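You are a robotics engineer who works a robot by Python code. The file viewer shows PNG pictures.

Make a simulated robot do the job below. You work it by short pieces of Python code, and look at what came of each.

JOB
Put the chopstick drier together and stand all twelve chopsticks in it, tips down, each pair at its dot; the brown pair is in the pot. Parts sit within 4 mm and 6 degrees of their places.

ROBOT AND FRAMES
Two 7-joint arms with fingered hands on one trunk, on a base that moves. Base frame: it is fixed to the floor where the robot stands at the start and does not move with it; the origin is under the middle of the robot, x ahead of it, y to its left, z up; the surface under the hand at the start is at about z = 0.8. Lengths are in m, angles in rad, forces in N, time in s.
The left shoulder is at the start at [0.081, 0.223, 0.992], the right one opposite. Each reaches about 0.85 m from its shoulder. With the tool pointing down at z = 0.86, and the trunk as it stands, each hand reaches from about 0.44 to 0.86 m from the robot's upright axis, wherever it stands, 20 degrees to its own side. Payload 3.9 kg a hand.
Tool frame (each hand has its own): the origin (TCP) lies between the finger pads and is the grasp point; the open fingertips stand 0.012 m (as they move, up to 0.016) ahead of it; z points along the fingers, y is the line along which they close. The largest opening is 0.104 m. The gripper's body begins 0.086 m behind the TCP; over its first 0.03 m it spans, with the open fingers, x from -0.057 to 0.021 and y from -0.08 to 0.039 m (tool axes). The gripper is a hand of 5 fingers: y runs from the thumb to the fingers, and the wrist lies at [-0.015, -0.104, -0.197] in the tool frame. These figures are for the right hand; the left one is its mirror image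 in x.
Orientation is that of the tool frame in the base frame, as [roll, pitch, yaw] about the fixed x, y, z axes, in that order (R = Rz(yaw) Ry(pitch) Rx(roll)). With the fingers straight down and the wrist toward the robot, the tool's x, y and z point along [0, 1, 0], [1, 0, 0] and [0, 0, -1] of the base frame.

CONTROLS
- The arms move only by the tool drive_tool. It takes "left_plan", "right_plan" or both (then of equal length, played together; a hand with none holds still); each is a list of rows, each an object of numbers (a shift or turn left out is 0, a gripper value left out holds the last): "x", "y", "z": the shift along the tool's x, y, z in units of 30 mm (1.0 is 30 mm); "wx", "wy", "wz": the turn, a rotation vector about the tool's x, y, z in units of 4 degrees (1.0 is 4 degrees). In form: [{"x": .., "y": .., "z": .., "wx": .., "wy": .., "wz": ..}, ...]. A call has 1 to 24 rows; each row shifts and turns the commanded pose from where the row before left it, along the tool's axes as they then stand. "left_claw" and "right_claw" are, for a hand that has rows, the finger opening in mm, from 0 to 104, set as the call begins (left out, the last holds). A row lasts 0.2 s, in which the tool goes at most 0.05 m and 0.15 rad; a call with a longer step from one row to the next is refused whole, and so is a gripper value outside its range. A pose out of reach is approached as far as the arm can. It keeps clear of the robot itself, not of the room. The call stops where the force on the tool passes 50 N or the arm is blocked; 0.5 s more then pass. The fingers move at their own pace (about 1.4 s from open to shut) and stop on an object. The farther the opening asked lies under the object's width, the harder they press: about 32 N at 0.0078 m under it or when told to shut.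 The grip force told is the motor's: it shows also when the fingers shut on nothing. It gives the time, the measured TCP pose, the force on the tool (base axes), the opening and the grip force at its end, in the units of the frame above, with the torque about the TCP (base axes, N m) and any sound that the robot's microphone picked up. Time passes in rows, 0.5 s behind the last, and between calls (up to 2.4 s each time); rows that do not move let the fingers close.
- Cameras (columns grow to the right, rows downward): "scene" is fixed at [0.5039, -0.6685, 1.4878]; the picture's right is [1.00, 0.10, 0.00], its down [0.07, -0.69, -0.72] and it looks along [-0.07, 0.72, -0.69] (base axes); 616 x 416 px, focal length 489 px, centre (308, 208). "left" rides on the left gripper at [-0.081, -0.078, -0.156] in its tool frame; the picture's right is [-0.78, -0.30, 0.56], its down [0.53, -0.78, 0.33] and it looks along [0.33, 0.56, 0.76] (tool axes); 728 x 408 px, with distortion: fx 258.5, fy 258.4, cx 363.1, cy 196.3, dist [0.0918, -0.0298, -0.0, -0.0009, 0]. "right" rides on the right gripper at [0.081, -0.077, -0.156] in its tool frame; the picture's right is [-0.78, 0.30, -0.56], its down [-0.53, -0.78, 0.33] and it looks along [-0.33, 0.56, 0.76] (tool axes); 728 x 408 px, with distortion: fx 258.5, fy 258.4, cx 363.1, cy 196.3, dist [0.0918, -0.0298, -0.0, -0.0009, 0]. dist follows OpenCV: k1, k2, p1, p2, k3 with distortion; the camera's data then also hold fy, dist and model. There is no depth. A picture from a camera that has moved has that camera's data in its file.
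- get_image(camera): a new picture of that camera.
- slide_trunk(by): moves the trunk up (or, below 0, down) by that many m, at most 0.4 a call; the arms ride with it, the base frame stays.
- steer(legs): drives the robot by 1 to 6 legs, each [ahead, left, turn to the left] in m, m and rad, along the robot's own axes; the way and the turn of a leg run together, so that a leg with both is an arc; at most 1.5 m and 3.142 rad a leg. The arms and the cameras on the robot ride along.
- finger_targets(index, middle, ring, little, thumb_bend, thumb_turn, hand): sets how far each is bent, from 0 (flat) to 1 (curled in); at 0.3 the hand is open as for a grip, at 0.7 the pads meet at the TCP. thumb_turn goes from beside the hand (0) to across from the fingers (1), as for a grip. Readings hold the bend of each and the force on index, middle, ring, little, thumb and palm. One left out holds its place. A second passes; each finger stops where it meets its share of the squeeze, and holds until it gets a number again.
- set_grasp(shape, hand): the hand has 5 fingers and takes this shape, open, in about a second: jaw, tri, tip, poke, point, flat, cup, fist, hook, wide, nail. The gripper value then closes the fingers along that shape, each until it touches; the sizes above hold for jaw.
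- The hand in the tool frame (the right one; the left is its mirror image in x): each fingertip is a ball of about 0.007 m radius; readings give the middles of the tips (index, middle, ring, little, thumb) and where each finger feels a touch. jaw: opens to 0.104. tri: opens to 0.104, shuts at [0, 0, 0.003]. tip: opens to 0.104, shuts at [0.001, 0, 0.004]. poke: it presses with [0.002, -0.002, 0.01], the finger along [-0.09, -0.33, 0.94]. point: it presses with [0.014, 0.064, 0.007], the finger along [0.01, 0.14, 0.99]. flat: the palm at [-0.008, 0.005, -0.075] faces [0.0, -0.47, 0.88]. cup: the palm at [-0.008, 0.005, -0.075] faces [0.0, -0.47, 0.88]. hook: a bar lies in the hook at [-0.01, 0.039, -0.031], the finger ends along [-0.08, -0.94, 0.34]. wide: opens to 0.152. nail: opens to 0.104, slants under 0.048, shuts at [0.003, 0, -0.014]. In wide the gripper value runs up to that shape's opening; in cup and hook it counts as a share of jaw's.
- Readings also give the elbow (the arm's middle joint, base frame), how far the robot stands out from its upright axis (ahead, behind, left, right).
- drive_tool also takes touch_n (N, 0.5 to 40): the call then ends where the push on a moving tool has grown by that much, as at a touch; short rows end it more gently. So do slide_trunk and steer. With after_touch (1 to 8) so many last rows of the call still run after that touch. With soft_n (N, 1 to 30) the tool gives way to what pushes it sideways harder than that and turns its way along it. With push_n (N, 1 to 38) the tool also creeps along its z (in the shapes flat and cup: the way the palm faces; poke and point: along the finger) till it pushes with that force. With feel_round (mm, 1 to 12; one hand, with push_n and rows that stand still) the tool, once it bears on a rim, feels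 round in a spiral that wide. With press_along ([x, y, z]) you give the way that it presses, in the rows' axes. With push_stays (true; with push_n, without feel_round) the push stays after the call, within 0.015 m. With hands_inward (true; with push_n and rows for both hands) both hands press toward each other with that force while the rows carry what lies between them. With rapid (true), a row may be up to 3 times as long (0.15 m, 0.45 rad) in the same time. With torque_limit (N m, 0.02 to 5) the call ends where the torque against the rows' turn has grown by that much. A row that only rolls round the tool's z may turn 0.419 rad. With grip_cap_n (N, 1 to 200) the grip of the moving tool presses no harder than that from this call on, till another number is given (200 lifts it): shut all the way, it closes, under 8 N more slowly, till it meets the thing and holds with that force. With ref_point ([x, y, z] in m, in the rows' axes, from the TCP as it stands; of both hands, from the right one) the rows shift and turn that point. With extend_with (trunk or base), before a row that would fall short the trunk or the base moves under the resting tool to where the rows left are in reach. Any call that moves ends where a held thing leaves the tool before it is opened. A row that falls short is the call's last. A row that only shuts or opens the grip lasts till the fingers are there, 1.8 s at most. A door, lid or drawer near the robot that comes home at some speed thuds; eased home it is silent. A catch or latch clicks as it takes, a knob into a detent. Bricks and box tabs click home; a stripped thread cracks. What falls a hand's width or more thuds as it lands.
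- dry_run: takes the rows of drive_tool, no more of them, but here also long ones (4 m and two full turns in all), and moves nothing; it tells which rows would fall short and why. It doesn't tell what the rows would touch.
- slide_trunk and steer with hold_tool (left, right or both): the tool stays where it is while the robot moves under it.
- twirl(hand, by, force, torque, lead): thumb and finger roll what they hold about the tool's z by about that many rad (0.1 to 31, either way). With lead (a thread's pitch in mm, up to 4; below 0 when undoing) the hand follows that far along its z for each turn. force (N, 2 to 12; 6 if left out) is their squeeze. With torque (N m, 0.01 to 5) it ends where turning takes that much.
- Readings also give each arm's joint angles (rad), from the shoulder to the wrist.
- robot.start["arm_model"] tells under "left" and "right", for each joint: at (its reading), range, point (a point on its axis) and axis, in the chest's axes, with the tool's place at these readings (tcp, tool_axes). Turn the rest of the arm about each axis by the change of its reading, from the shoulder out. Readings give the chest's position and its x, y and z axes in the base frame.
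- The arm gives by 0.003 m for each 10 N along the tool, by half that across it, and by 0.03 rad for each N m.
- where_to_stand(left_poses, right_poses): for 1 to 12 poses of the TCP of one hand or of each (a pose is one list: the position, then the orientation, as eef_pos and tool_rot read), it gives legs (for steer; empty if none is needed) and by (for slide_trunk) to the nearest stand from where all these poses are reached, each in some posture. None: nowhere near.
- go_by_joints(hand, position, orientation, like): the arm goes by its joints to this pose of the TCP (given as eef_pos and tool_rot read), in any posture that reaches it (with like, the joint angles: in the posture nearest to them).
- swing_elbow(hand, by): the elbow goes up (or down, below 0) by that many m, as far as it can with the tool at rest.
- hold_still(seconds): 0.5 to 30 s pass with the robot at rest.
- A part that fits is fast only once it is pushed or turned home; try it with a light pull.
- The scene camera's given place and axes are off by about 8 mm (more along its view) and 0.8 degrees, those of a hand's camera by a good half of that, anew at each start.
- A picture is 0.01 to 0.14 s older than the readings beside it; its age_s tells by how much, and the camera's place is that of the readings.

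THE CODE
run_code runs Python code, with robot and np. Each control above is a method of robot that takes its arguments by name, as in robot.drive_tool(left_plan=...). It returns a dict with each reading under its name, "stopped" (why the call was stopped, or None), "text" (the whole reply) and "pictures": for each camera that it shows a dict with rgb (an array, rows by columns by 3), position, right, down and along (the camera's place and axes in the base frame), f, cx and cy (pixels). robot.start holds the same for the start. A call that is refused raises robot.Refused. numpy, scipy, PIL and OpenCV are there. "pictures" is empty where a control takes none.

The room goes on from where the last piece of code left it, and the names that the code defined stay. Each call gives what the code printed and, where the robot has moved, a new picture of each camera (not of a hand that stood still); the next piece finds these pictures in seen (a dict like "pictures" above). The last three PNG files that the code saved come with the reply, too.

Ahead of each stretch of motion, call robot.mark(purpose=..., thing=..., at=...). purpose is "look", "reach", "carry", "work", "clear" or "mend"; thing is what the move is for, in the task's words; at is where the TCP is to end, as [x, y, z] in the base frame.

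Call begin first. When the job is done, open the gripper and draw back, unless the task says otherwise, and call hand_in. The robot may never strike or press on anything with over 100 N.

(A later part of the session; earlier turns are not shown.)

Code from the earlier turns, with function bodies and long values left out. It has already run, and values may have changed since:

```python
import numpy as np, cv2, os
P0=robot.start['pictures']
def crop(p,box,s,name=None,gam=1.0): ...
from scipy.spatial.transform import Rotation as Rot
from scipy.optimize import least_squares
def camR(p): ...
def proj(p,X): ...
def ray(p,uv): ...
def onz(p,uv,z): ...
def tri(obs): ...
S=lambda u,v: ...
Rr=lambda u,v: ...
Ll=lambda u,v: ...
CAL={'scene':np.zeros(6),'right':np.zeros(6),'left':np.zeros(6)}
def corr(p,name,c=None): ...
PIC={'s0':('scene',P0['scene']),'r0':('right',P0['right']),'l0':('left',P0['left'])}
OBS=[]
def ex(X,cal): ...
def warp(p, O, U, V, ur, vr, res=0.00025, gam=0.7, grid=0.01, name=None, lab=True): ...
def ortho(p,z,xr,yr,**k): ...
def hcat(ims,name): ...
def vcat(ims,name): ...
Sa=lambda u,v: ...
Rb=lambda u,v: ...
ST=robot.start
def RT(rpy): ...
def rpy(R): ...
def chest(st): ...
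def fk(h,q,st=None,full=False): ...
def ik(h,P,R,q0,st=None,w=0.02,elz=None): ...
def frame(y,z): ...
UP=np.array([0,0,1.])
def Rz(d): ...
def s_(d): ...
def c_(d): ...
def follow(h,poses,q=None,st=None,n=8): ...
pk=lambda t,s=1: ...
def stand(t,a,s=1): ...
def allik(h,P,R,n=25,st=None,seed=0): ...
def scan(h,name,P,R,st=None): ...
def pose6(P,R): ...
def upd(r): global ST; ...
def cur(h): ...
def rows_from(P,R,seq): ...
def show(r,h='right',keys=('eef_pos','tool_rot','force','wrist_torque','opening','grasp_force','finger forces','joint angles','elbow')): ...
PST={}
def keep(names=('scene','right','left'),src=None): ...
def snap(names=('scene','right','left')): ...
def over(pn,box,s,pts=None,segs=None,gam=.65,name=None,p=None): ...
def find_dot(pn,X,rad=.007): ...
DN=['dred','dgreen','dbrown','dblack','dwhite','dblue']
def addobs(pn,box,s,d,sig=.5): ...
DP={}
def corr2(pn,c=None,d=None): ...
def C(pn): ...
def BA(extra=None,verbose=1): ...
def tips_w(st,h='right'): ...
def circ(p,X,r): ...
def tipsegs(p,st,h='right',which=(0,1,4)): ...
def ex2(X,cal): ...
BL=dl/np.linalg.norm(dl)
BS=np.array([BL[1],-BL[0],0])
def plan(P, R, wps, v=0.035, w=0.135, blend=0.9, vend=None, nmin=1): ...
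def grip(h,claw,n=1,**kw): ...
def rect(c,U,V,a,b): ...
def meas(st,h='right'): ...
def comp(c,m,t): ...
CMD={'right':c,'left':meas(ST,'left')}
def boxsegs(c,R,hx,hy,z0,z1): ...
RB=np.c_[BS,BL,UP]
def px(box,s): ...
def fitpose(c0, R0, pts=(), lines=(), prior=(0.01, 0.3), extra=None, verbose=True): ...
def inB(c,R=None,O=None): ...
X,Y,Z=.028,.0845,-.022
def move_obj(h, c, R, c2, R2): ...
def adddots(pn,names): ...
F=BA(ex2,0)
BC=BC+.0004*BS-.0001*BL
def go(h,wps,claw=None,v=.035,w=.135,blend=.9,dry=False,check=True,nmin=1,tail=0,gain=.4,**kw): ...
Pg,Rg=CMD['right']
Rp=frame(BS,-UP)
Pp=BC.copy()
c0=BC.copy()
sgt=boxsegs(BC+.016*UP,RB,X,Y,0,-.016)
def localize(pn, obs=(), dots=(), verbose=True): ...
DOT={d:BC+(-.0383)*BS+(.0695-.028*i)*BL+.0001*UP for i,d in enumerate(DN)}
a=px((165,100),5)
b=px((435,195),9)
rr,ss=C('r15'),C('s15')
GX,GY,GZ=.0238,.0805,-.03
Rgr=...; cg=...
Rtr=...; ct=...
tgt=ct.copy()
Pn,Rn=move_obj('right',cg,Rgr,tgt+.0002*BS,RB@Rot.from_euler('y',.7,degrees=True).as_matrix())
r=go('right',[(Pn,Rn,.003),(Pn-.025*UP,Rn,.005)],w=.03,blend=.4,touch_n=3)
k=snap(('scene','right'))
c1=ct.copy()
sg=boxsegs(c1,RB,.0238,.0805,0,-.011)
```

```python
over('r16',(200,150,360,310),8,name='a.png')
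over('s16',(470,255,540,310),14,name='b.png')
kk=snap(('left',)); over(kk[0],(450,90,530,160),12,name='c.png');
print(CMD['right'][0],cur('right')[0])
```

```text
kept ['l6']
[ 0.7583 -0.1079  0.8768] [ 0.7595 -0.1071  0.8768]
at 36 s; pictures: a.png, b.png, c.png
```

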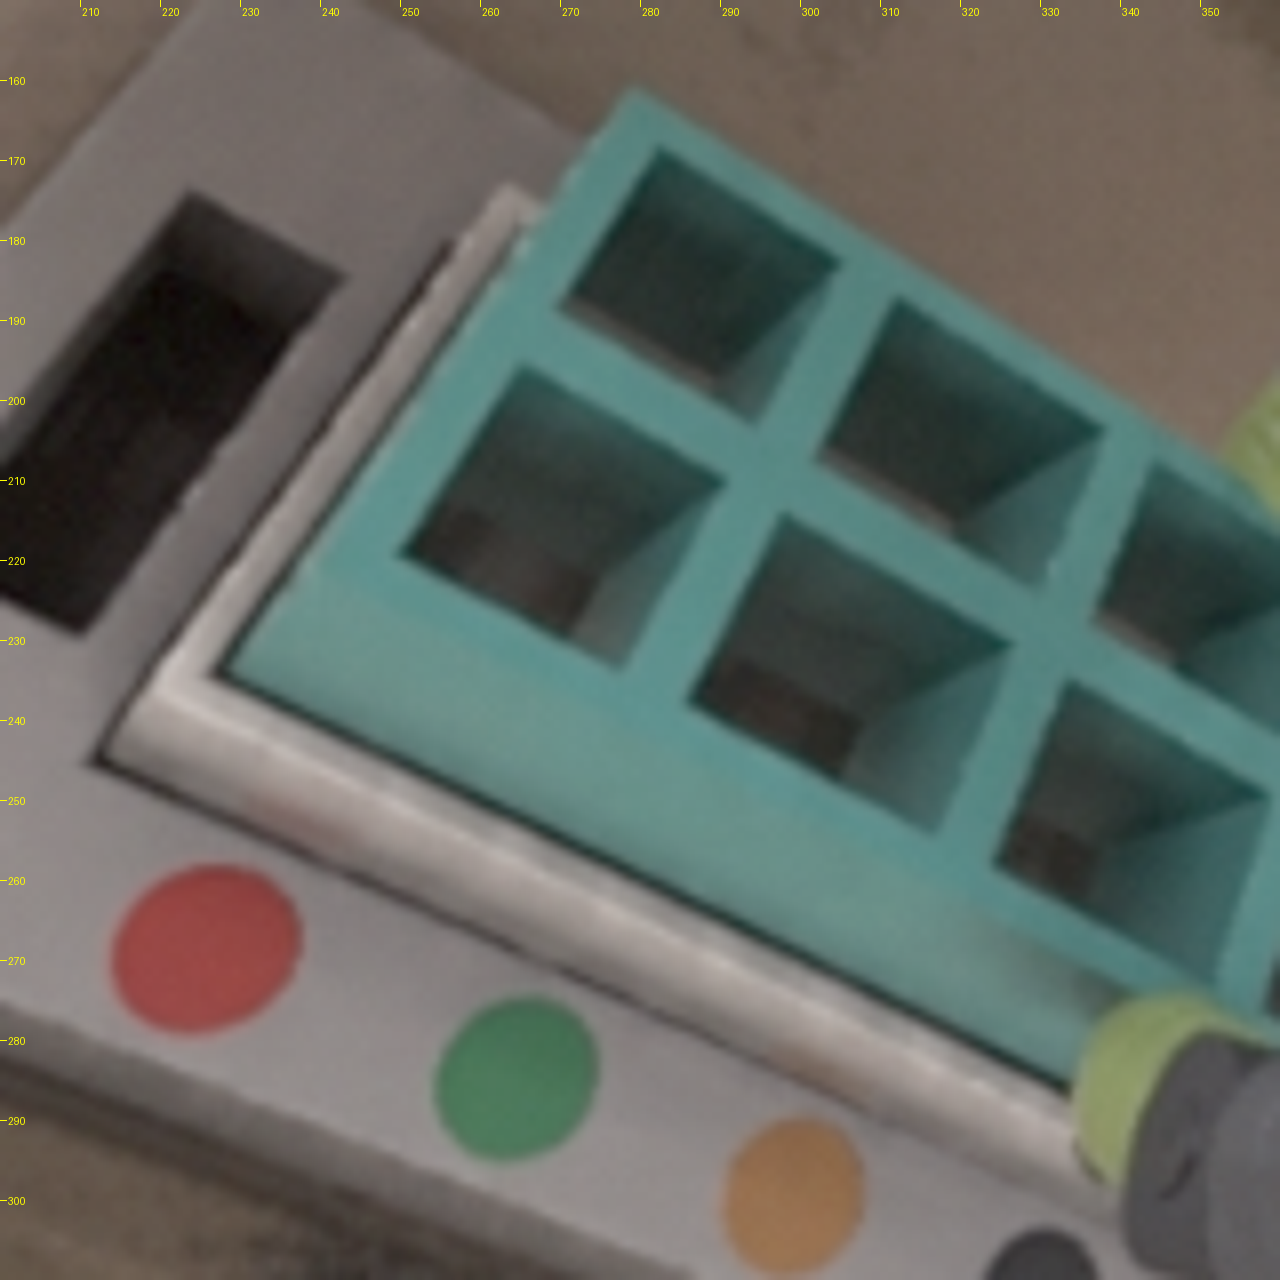

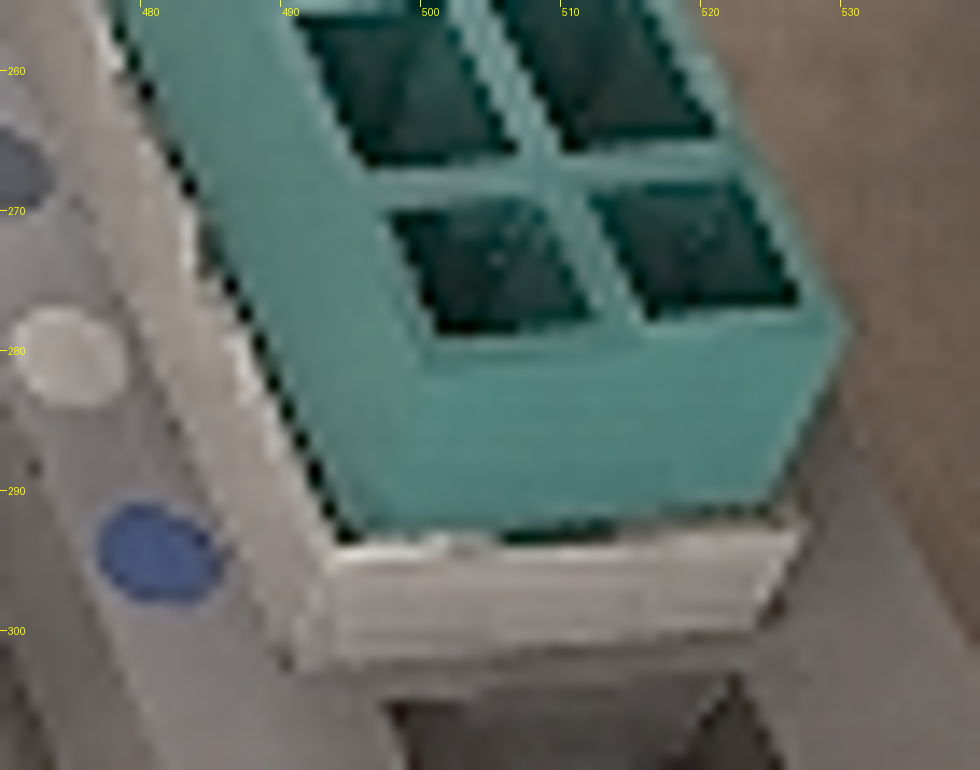

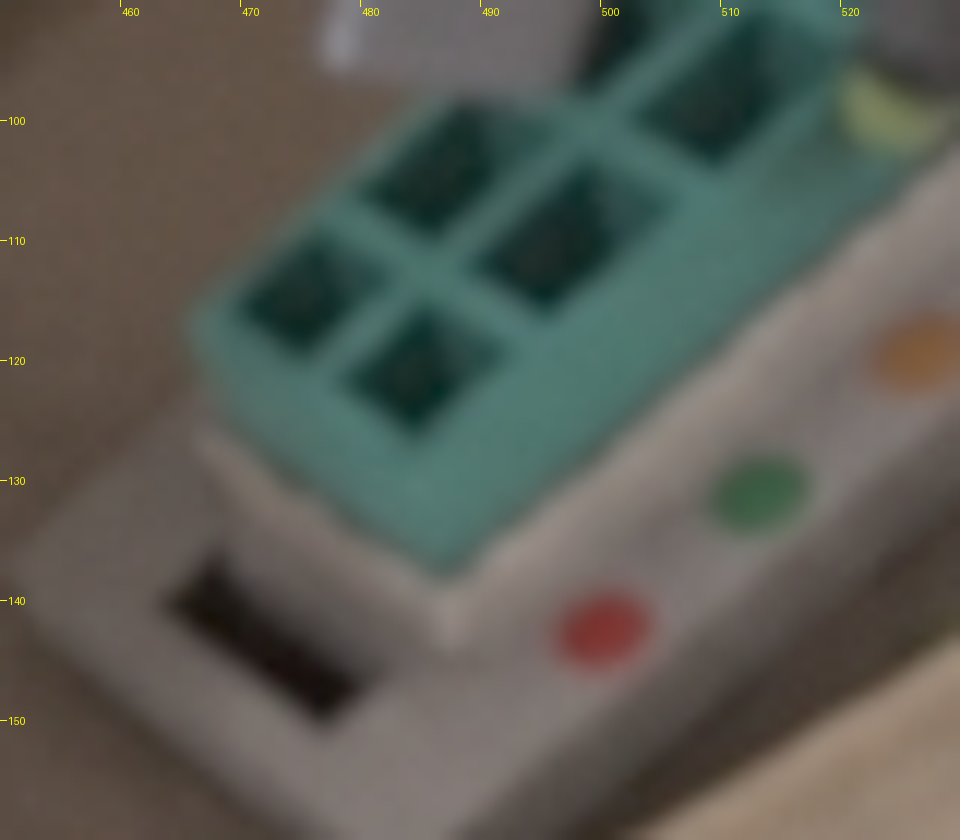

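```python
P,R=CMD['right']
P1=P-.0008*BS
r=go('right',[(P1+.0004*UP,R,.001),(P1-.021*UP,R,.004)],blend=.3,touch_n=3.5)
print(r['right_touch'])
k=snap(('scene','right'))
localize(k[1],dots=DN[:3])
hcat([over(k[1],(185,110,460,355),3,segs=sg,pts=DOT),over(k[0],(435,195,555,335),6,segs=sg)],'a.png')
```

```text
t 38.6 rows 7 stopped:  | at [ 0.7582 -0.1081  0.8557] err mm [ 0.6 -0.1 -0.1] deg [-0.17  0.11 -0.01] F [0.1, 1.2, -0.2] open 0.0427 ff [5.9, 5.0, 0.0, 0.0, 10.7, 0.1] q [ 1.36  0.32 -1.24  1.01  0.89 -1.03  0.54] elbow [0.3959, -0.3095, 1.0452]
[[0.0087, 0.0239, 0.004], [-0.0097, 0.0239, 0.003], None, None, [0.0001, -0.0226, 0.0029]]
kept ['s17', 'r17']
r17 3 pose fix [ 0.3 -0.  -1.8  0.2  0.5 -0.4] res 1.6
at 39 s; pictures: scene, right, a.png
```

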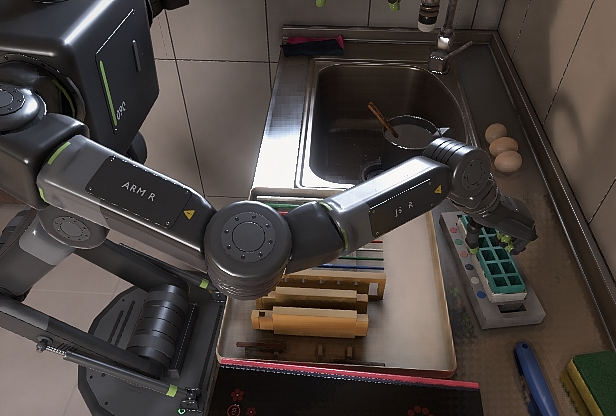

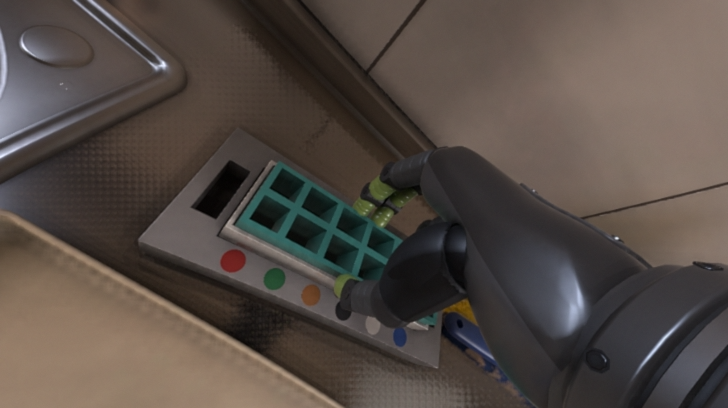

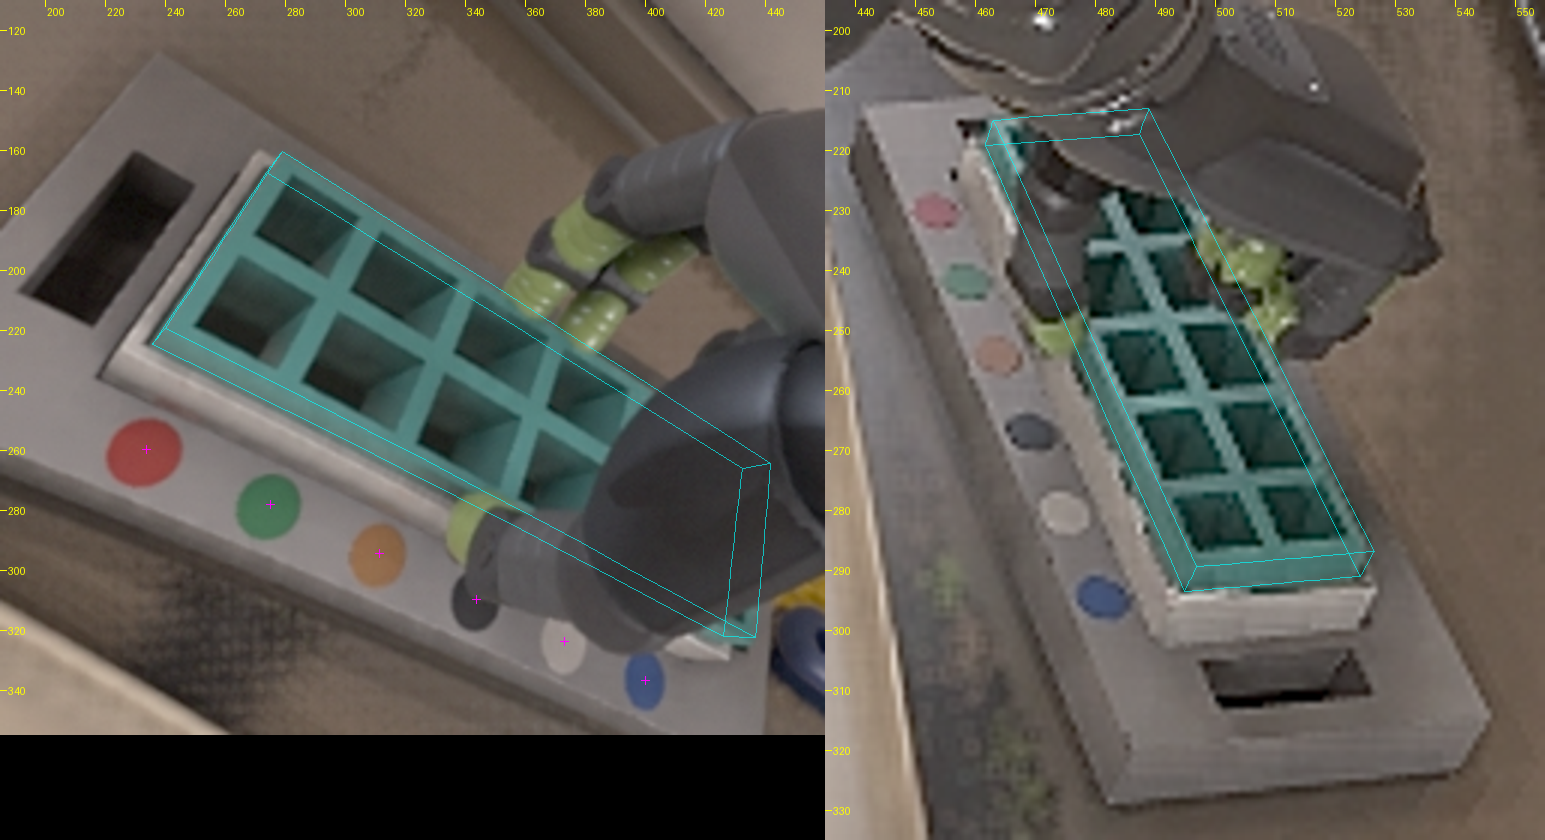

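```python
def toolcam(pn):
    n,p=PIC[pn]; q=corr(p,n); st=PST[pn]; P,R=meas(st,n)
    # camera in the tool frame, from the nominal mount
    return q
def camT(h):
    p=P0[h]; P,R=meas(robot.start,h); q=corr(p,h); q=dict(q)
    q['position']=R.T@(q['position']-P)
    for k in('right','down','along'): q[k]=R.T@q[k]
    return q
ct_=camT('right'); print(ct_['position'],ct_['right'],ct_['along'])
def onx(uv,x):
    v=ray(ct_,uv); return ((ct_['position']+v*(x-ct_['position'][0])/v[0])*1000).round(1)
hcat([crop(PIC[n][1],(330,140,450,320),4,None,.6) for n in ('r3','r11','r10','r4')],'a.png')
TZ=.807
vcat([ortho(C(n),0.8615,(.33,.60),(-.30,-.17),res=.0002) for n in ['s1','r0']],'b.png')
```

```text
[ 0.0797 -0.0767 -0.154 ] [-0.776   0.2935 -0.5583] [-0.3338  0.5599  0.7583]
at 39 s; pictures: a.png, b.png
```

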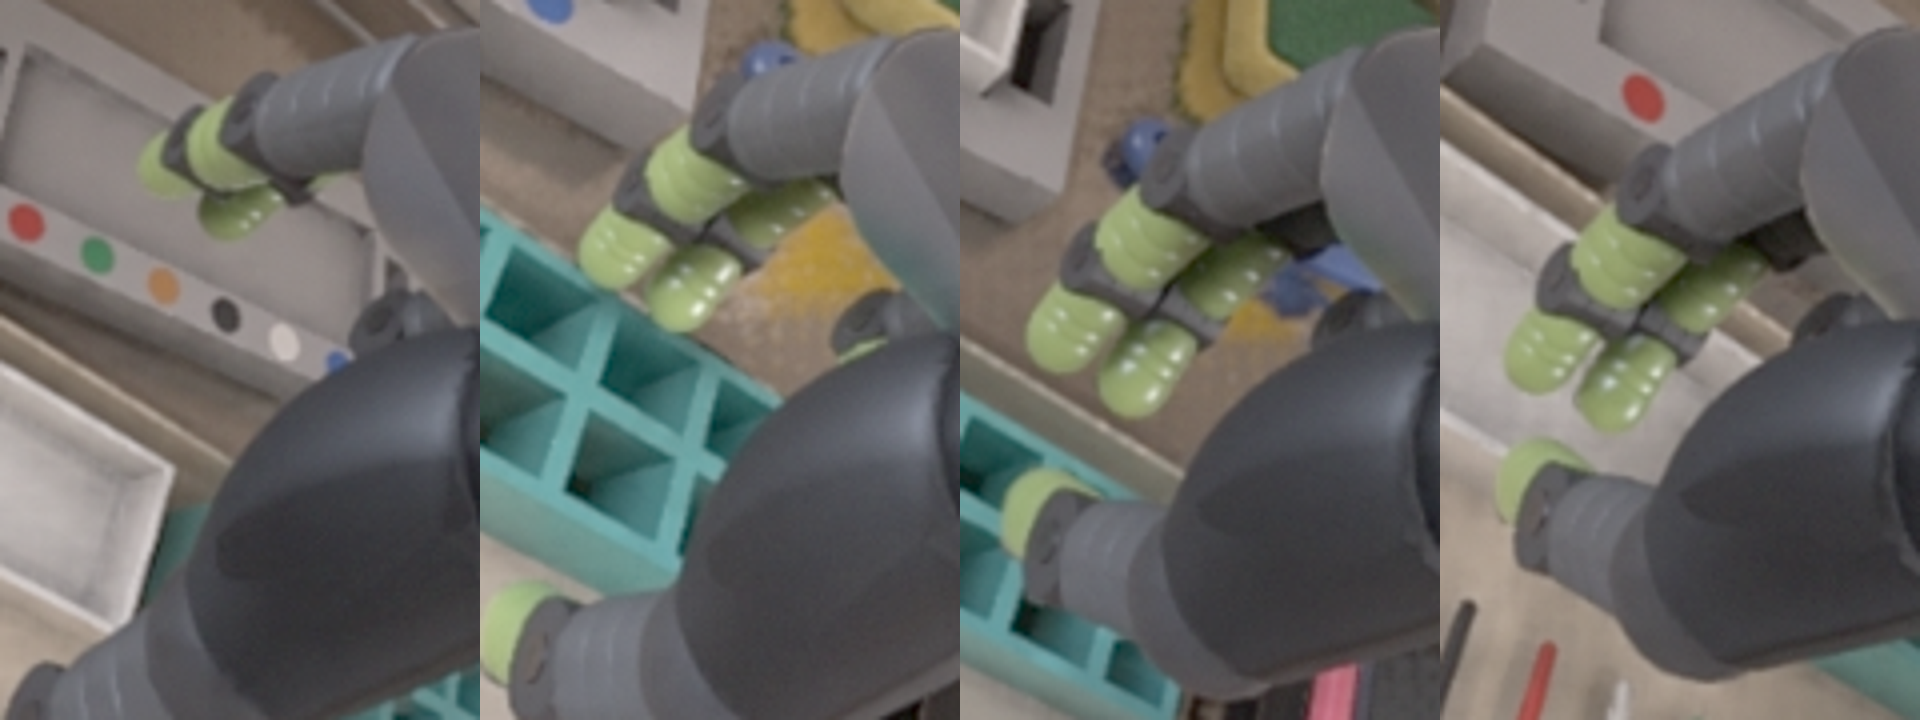

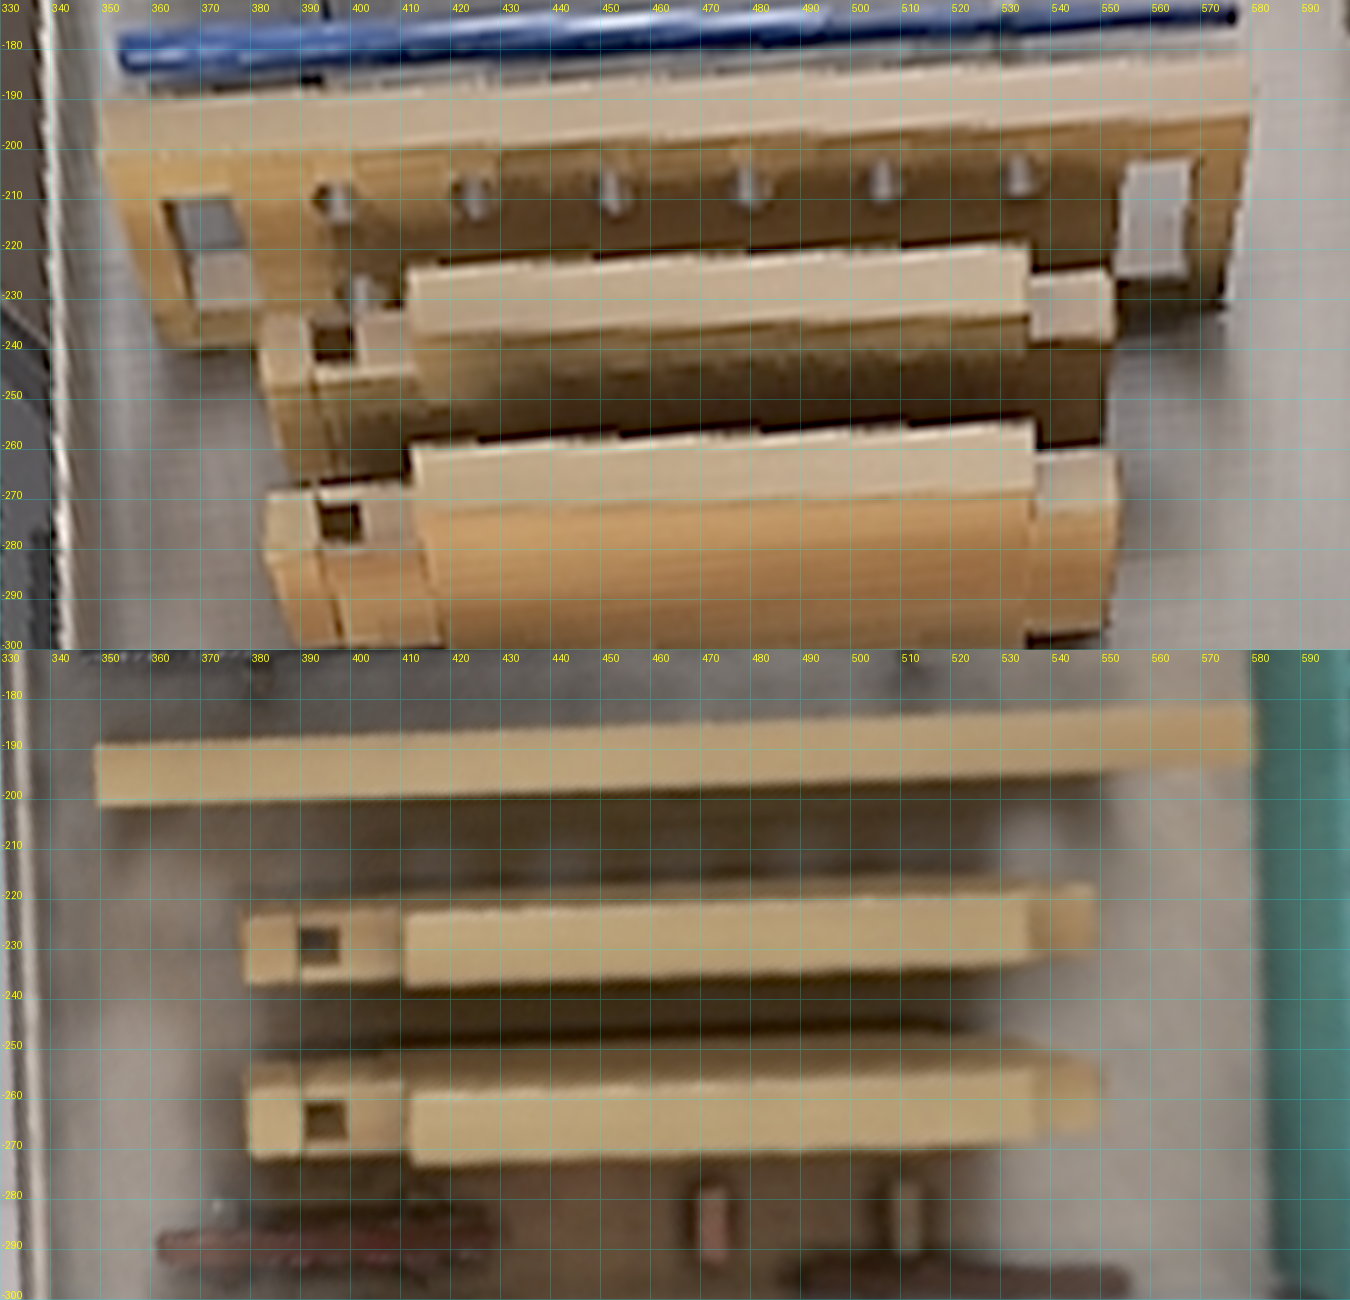

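```python
a=px((330,140),4)
for n,dip,pip,ip in (('r3',(180,150),(242,115),None),('r11',(152,195),(230,120),(57,660)),('r10',(118,260),(202,178),(87,548)),('r4',(115,282),(203,183),(97,510))):
    T=np.array(PST[n]['right_fingertips'])*1000
    print(n,PST[n]['right_bend'],PST[n]['right_opening'],'tip',T[0],'DIP',onx(a(*dip),.0165),'PIP',onx(a(*pip),.017),'| thumb',T[4],'IP',onx(a(*ip),.009) if ip else None)
```

```text
r3 [0.31, 0.3, 0.95, 0.96, 0.3, 0.97] 0.1023 tip [ 8.3 58.   3. ] DIP [ 16.5  43.7 -18.7] PIP [ 17.   40.9 -38.2] | thumb [ -0.6 -60.5   2.2] IP None
r11 [0.48, 0.48, 0.95, 0.96, 0.48, 1.0] 0.0564 tip [ 9.  35.   4.7] DIP [ 16.5  35.  -14. ] PIP [ 17.   41.8 -34.6] | thumb [ -0.5 -35.7   2.5] IP [  9.  -45.9 -21.4]
r10 [0.63, 0.64, 0.95, 0.96, 0.63, 1.0] 0.0182 tip [ 8.7 15.1  3.9] DIP [ 16.5  21.5 -10. ] PIP [ 17.   29.9 -31.7] | thumb [ -0.5 -17.1   3.1] IP [  9.  -30.1 -19.5]
r4 [0.68, 0.67, 0.96, 0.97, 0.65, 1.0] 0.0134 tip [ 7.9 10.9  3.8] DIP [ 16.5  15.8 -12.2] PIP [ 17.   28.4 -32.7] | thumb [  0.1 -10.9   2.1] IP [  9.  -24.1 -18.7]
at 39 s; pictures: none, as the robot has not moved
```

```python
P,R=CMD['right']
robot.mark(purpose='clear',thing='grid',at=(P+.04*UP).tolist())
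r=grip('right',56)
TX=Rz(2.0)@np.array([1,0,0.]); TY=Rz(2.0)@np.array([0,1,0.])
post2=np.array([.412,-.2657,.8618]); post1=np.array([.411,-.2300,.8618])   # top edge, upper shoulder
G2=post2+.034*TX
robot.mark(purpose='reach',thing='post',at=(G2-.004*UP).tolist())
r=go('right',[(P+.03*UP,R,.02),(P+np.array([-.05,-.02,.06]),R)])if False else None
r=go('right',[(P+.028*UP,R)],v=.02,blend=.4)
r=go('right',[(G2+.06*UP+.03*TX,Rz(-8)@pk(14)),(G2+.03*UP,pk(15),.02)],claw=24)
print(ST['right_fingertips'])
```

```text
t 40.2 stopped: None open 0.0559 grip 0.1 ff [0.0, 0.0, 0.0, 0.0, 0.1, 0.0] F [-0.6, -0.4, 0.1] 
  tips [[0.0088, 0.0351, 0.004], [-0.0079, 0.0349, 0.004], [-0.0003, -0.0354, 0.0032]] {}
t 41.2 rows 3 stopped:  | at [ 0.7574 -0.108   0.8844] err mm [-0.4  0.   0.6] deg [-0.1   0.06 -0.01] F [0.2, 0.1, -0.4] open 0.0559 ff [0.0, 0.0, 0.0, 0.1, 0.0, 0.0] q [ 1.4   0.33 -1.22  1.04  0.9  -1.08  0.53] elbow [0.3973, -0.3087, 1.0536]
t 45.0 rows 14 stopped:  | at [ 0.4465 -0.2644  0.8919] err mm [0.5 0.1 0.1] deg [ 0.19  0.22 -0.19] F [0.0, -0.4, -0.2] open 0.0247 ff [0.0, 0.1, 0.0, 0.1, 0.1, 0.0] q [ 1.07  1.38 -1.08  2.07  1.89 -1.   -1.16] elbow [0.1643, -0.5447, 1.0939]
[[0.0092, 0.0188, 0.0041], [-0.0091, 0.0196, 0.0044], [-0.0251, -0.0068, -0.0561], [-0.0355, -0.0076, -0.062], [0.0003, -0.0204, 0.0026]]
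at 45 s; pictures: scene, right
```

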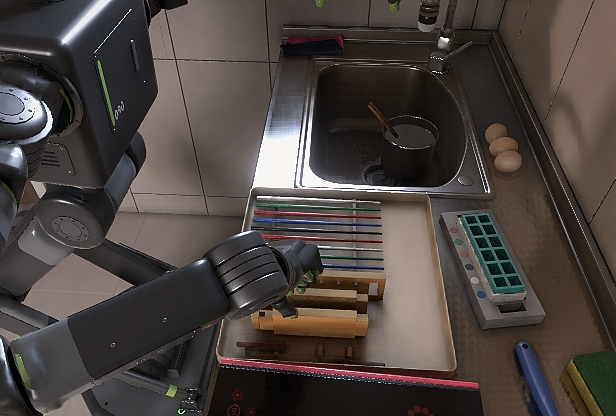

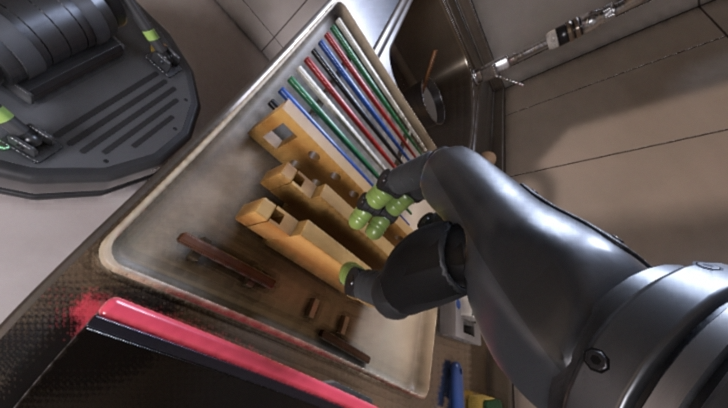

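```python
k=snap()
over(k[1],(160,190,385,385),6.5,gam=.5,name='a.png')
over(k[1],(220,90,400,290),6.5,gam=.6,name='b.png')
over(k[1],(255,0,450,150),7,gam=.7,pts=F,name='c.png');
```

```text
kept ['s18', 'r18', 'l7']
at 45 s; pictures: a.png, b.png, c.png
```

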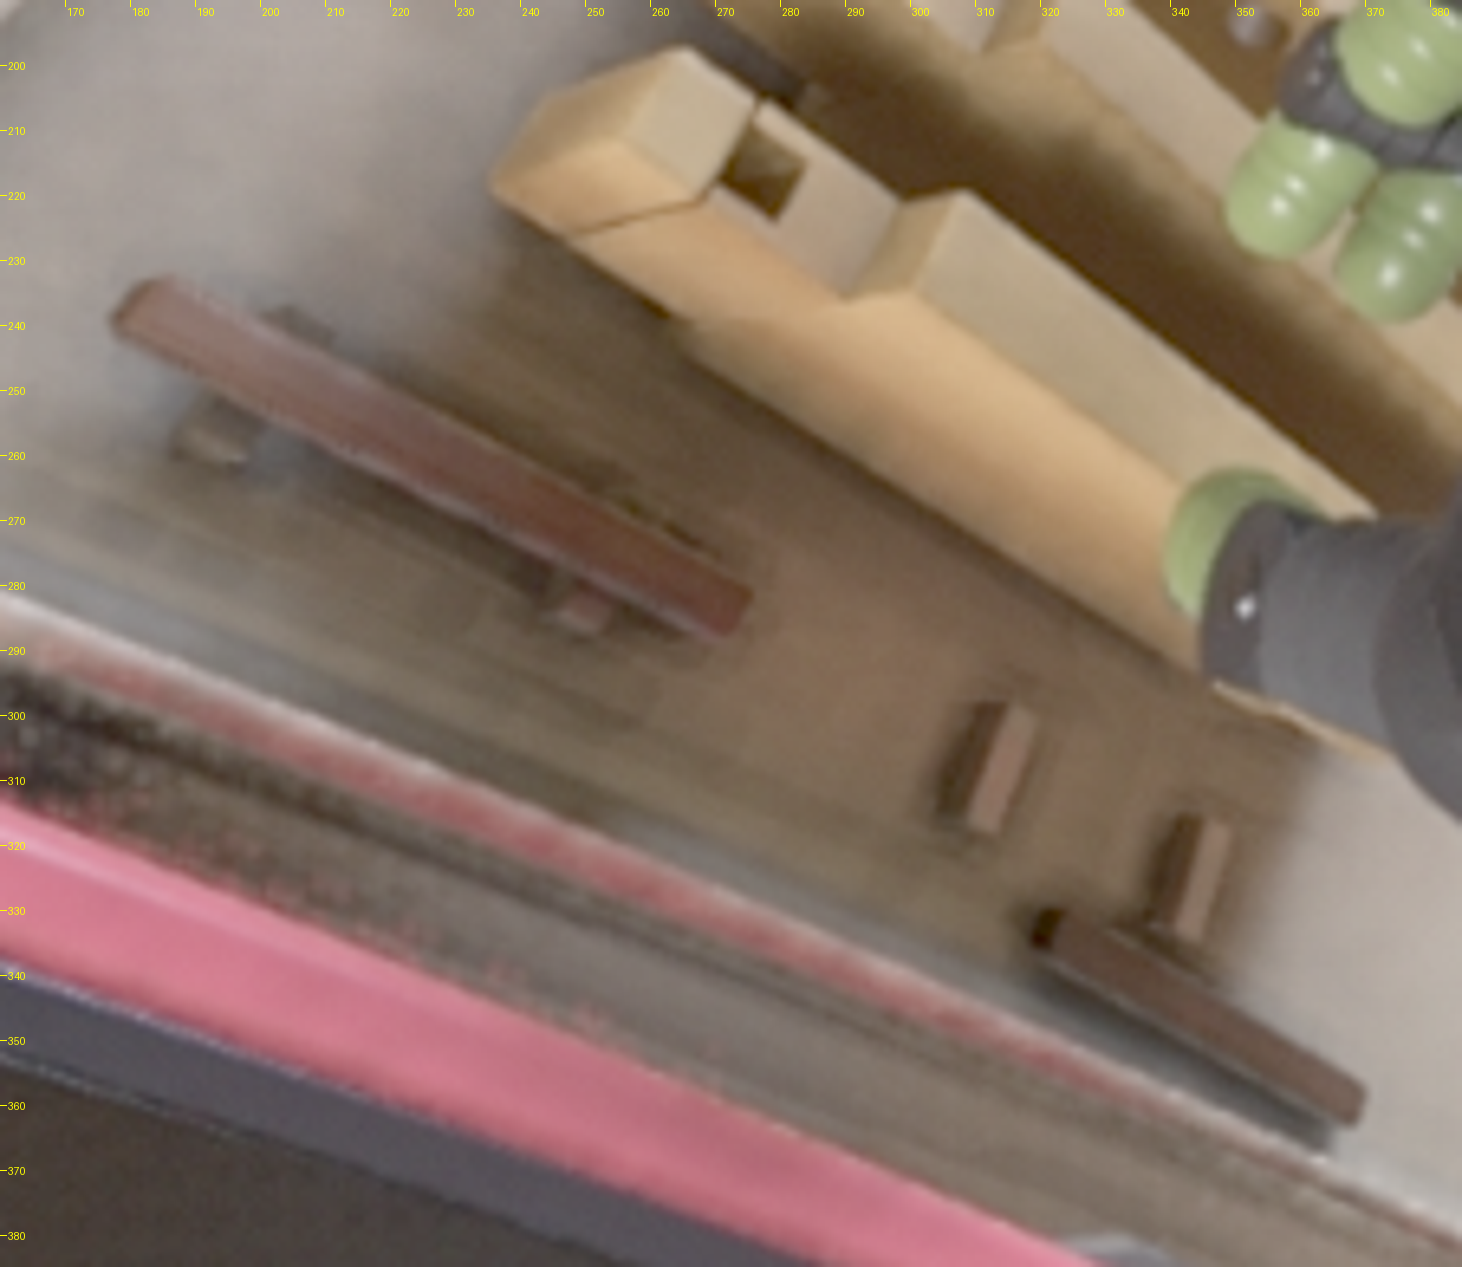

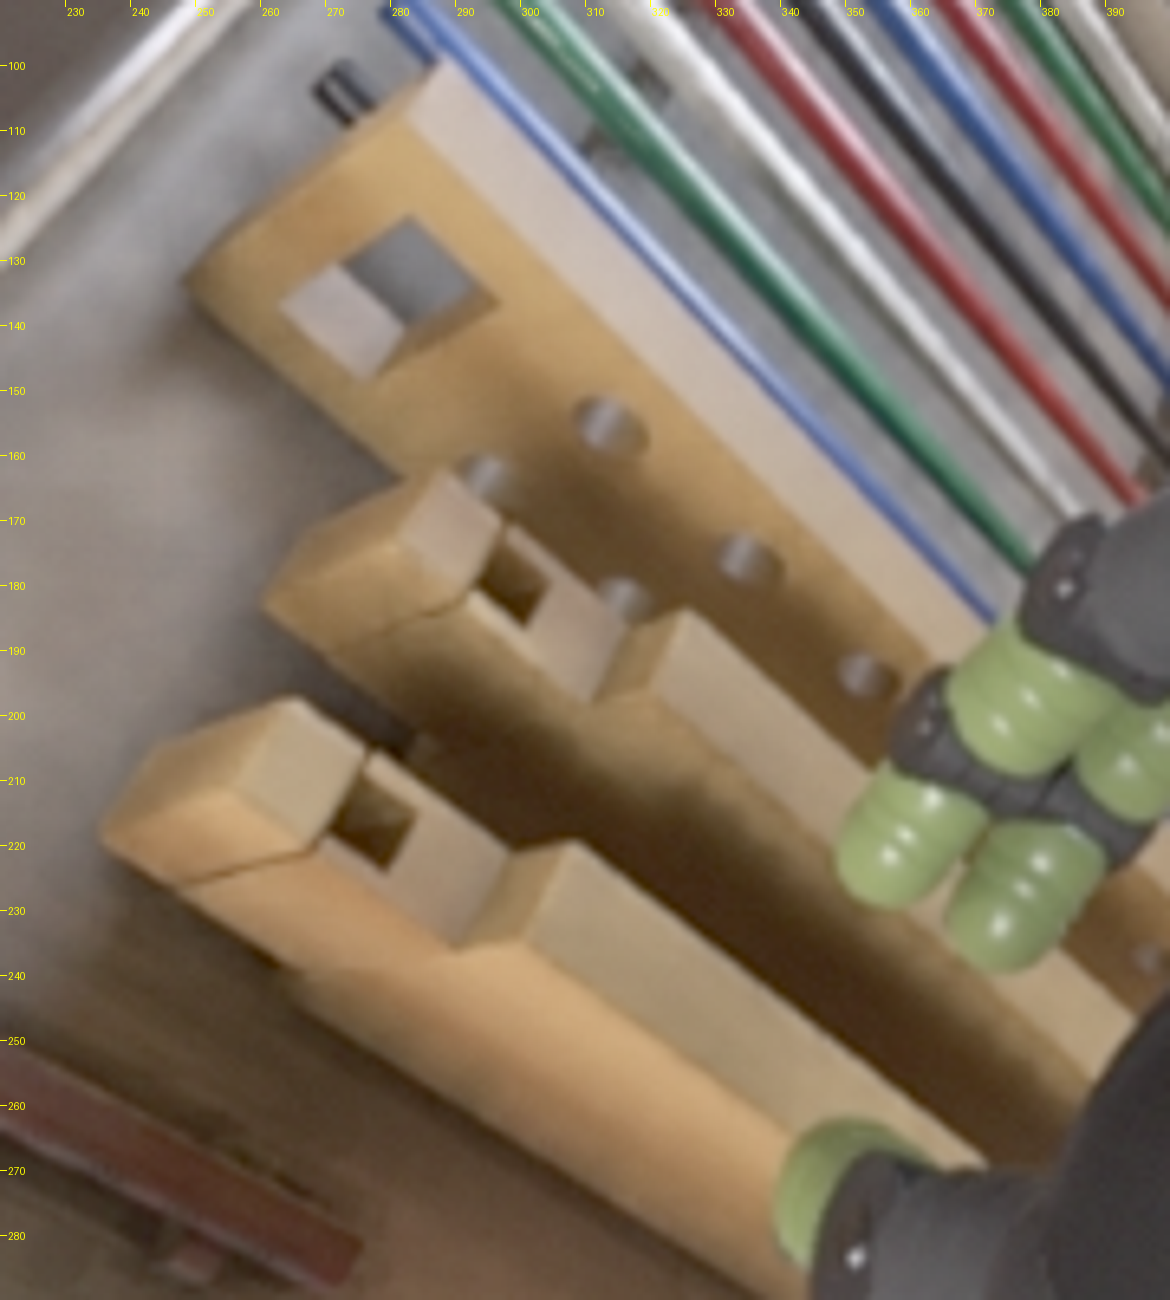

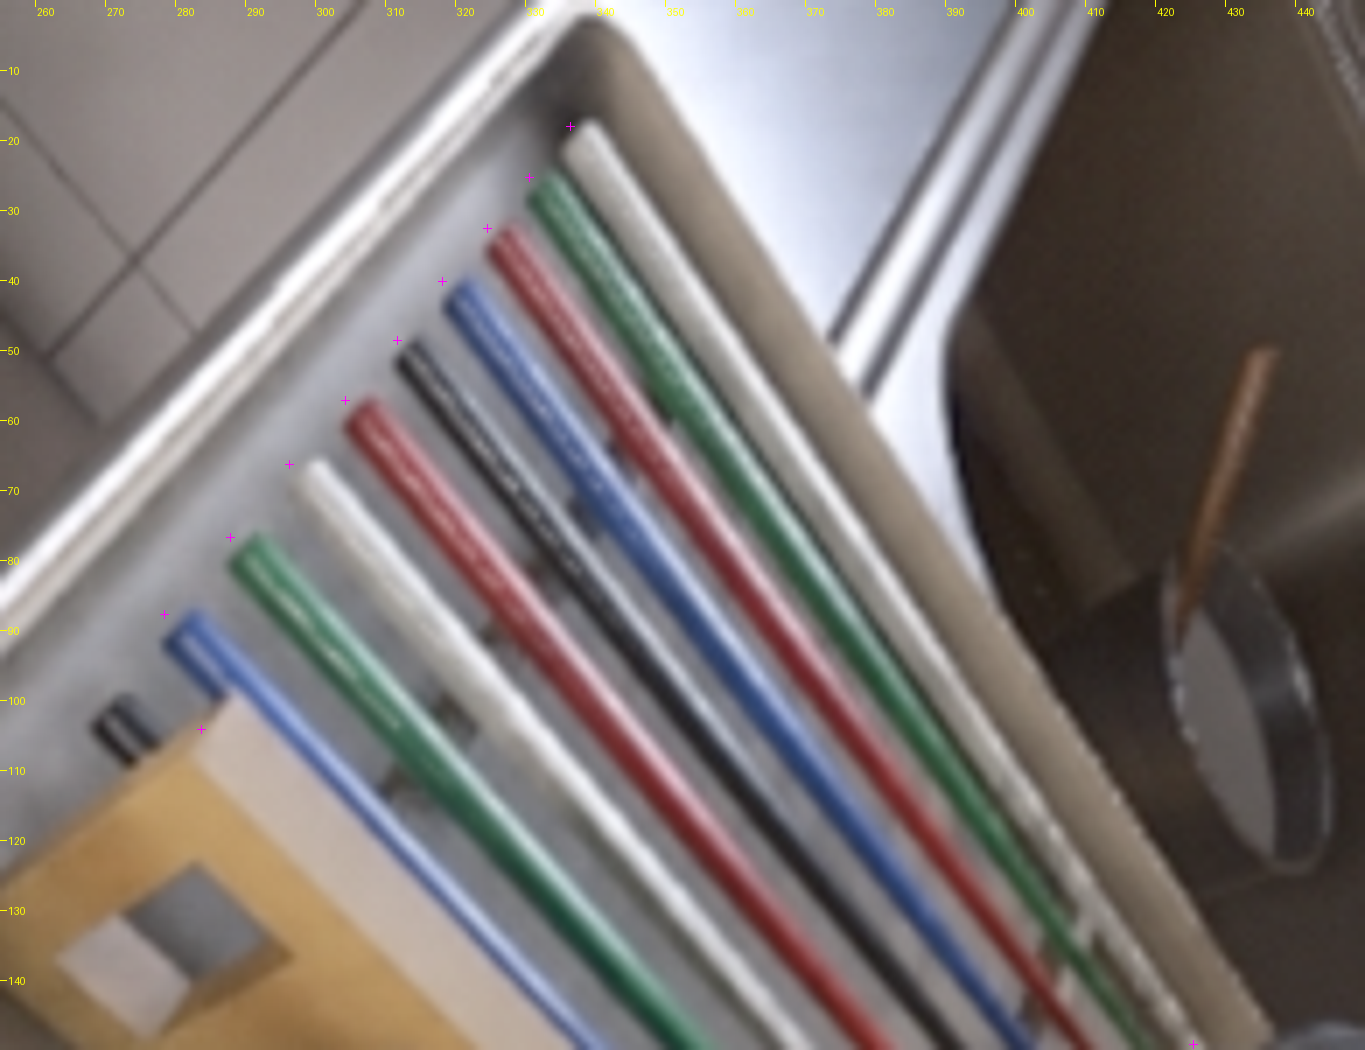

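```python
addobs('r18',(160,190),6.5,dict(p2a=(908,293),p2b=(966,188),resta=(1000,768),restb=(1203,878)))
addobs('r18',(220,90),6.5,dict(p1a=(648,680),p1b=(690,608),plNR=(400,118),plNL=(446,58)))
addobs('r18',(255,0),7,dict(end0=(578,135),end1=(539,185),end2=(498,238),end3=(455,291),end4=(406,351),end5=(358,411),end6=(304,472),end7=(244,548),end8=(181,626),end9=(109,709)),.8)
addobs('r0',(190,180),6,dict(p2a=(432,722),p2b=(366,695),p1a=(262,658),p1b=(195,630),resta=(613,480),restb=(681,335)))
addobs('r0',(0,0),3,dict(plNL=(446,999),end9=(373,985)))
addobs('s0',(215,290),7,dict(p2a=(408,168),p2b=(408,113),resta=(736,422),restb=(943,430)))
addobs('r11',(200,110),5,dict(plFR=(432,955),plFL=(330,908),tip9=(80,833)))
addobs('r0',(0,0),3,dict(plFL=(790,491)))
adddots('r10',DN); adddots('r11',DN); adddots('r15',DN[:3]); adddots('r17',DN[:2])
for pn in ('r15','r16','r17'): DP.pop(pn,None)
F=BA(ex2,0)
for n in CAL: print(n,np.degrees(CAL[n][:3]),CAL[n][3:]*1000)
for k in DN+['bNL','bFL','bFR','bNR']: print(k,inB(F[k]))
for k in ['p2a','p2b','p1a','p1b','plNR','plNL','plFR','plFL','resta','restb','end0','end9','tip0','tip9']: print(k,F[k],[ (o[1],np.round(proj(C(o[1]),F[k])[0]-o[2],1).tolist()) for o in OBS if o[0]==k])
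print({k:(v*1000).round(1) for k,v in DP.items()})
```

```text
scene [-1.0739 -0.0155 -0.0631] [0.0506 1.8914 8.2675]
right [0.2128 0.1802 0.0173] [-0.6151 -0.3246  0.3467]
left [-0.4007  0.1449 -0.0882] [-1.3257 -3.3417 -0.8839]
dred [-38.1  69.7  -0.1]
dgreen [-37.7  41.8  -0.1]
dbrown [-37.4  13.7  -0.2]
dblack [-37.7 -14.4  -0. ]
dwhite [-38.  -42.2  -0. ]
dblue [-37.4 -70.4   0. ]
bNL [-47.5 115.5  -0.9]
bFL [ 48.4 115.9  -0.9]
bFR [  49.3 -115.1   -0.1]
bNR [ -46.1 -114.4    0.4]
p2a [ 0.4134 -0.2733  0.8616] [('r18', [0.1, 0.1]), ('r0', [-0.2, -0.5]), ('s0', [-1.0, 0.2])]
p2b [ 0.4129 -0.2592  0.862 ] [('r18', [-0.2, -0.1]), ('r0', [0.2, -0.1]), ('s0', [0.1, -0.3])]
p1a [ 0.4111 -0.2372  0.8631] [('r18', [0.2, 0.3]), ('r0', [-0.3, 0.2])]
p1b [ 0.4117 -0.2238  0.862 ] [('r18', [-0.1, -0.1]), ('r0', [0.1, -0.1])]
plNR [ 0.3504 -0.2013  0.8614] [('s0', [-0.4, 1.4]), ('r0', [-0.0, 0.1]), ('r18', [0.6, -0.2])]
plNL [ 0.3497 -0.1897  0.8612] [('r18', [-0.0, -0.0]), ('r0', [0.0, -0.0])]
plFR [ 0.5805 -0.1918  0.8632] [('s0', [-0.3, 1.5]), ('r0', [0.3, -0.2]), ('l0', [-0.7, -0.6]), ('r11', [-0.3, 0.2])]
plFL [ 0.5807 -0.1806  0.8611] [('r11', [-0.2, -0.0]), ('r0', [0.5, -0.0])]
resta [ 0.4871 -0.2979  0.8131] [('r18', [-0.0, -0.2]), ('r0', [0.2, 0.2]), ('s0', [0.2, -0.0])]
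restb [ 0.5308 -0.2962  0.8139] [('r18', [0.1, -0.1]), ('r0', [0.1, 0.1]), ('s0', [-0.0, 0.2])]
end0 [0.3387 0.0141 0.8177] [('s0', [0.3, 0.0]), ('l0', [0.1, 0.1]), ('r18', [0.0, 0.0])]
end9 [ 0.3453 -0.1673  0.8188] [('r18', [0.0, 0.0]), ('r0', [-0.0, 0.0])]
tip0 [0.5779 0.0218 0.8184] [('s0', [-0.3, 0.3]), ('r0', [-0.1, -0.1]), ('l0', [0.1, -0.1]), ('r3', [0.1, -0.2]), ('r4', [-0.1, 0.0])]
tip9 [ 0.5839 -0.1585  0.8184] [('r0', [0.1, 0.3]), ('l0', [0.0, -0.0]), ('r11', [-0.1, -0.1])]
{'l0': array([0.6, 0.5, 0.1, 0. , 0.4, 0.2]), 'l1': array([-1.2,  0.4, -0.6, -0.3, -0.7, -0.1]), 'l2': array([ 0.4, -0.5,  0.8,  0.4,  0.2, -0. ]), 'r0': array([ 0.8,  0.2,  0.9,  0.2, -0.2,  0.5]), 'r1': array([-1.1,  0.6,  0.1, -0.2, -0.4, -0.2]), 'r2': array([-1.1, -0.6, -1. ,  0.4, -0.6, -0.1]), 'r3': array([ 0.8,  0.1,  0.2,  0.3,  0.3, -0.5]), 'r4': array([-0.2,  0.1,  0.5,  0.2,  0.3,  0.3]), 'r6': array([-0. ,  0. ,  0.1,  0.1, -0.3, -0.8]), 'r7': array([-0.2, -0.1, -0. , -0.2,  0.2,  0.2]), 'r10': array([ 0.6, -0.5, -0.2,  0.7,  0.6,  0.9]), 'r11': array([ 0.1, -0.5, -1.6, -0.6,  0.3, -0.1]), 'r15': array([-0.2,  0.2, -0.1, -0.7, -1. ,  0.3]), 'r17': array([ 0.1, -0.1, -0.1,  0.3,  0.6, -0.1]), 'r18': array([-0.5,  0.3,  1. , -0.7,  0.4, -0.2])}
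at 45 s; pictures: none, as the robot has not moved
```

```python
post2=np.array([.4131,-.2663,.8618]); post1=np.array([.4114,-.2305,.862])
G2=post2+.034*TX
r=go('right',[(G2+.012*UP-.0003*TY,pk(15),.008),(G2-.003*UP-.0003*TY,pk(15),.004)],claw=19,blend=.4,touch_n=3)
T=tips_w(ST); print([ (np.c_[TX,TY,UP].T@(T[i]-G2)*1000).round(1) for i in (0,1,4)],r.get('right_touch'))
k=snap(('right',)); over(k[0],(220,90,440,330),5,name='a.png');
```

```text
t 47.4 rows 7 stopped: stopped in row 7 (right hand): the force on the tool changed by as much as was asked; the commanded pose now l | at [ 0.447  -0.2649  0.8613] err mm [-0.1  0.5  2.5] deg [ 0.09 -0.01 -0.11] F [-0.4, -1.3, 1.6] open 0.0183 ff [0.0, 1.6, 0.0, 0.1, 0.0, 0.0] q [ 1.01  1.36 -1.11  2.05  1.85 -0.94 -1.19] elbow [0.1673, -0.5378, 1.0877]
[array([-8.2, 16.2, -6.4]), array([ 9.4, 16.6, -2.1]), array([  0.3, -17.7,  -3.4])] [None, [-0.0077, 0.0303, 0.0024], None, None, None]
kept ['r19']
at 47 s; pictures: scene, right, a.png
```

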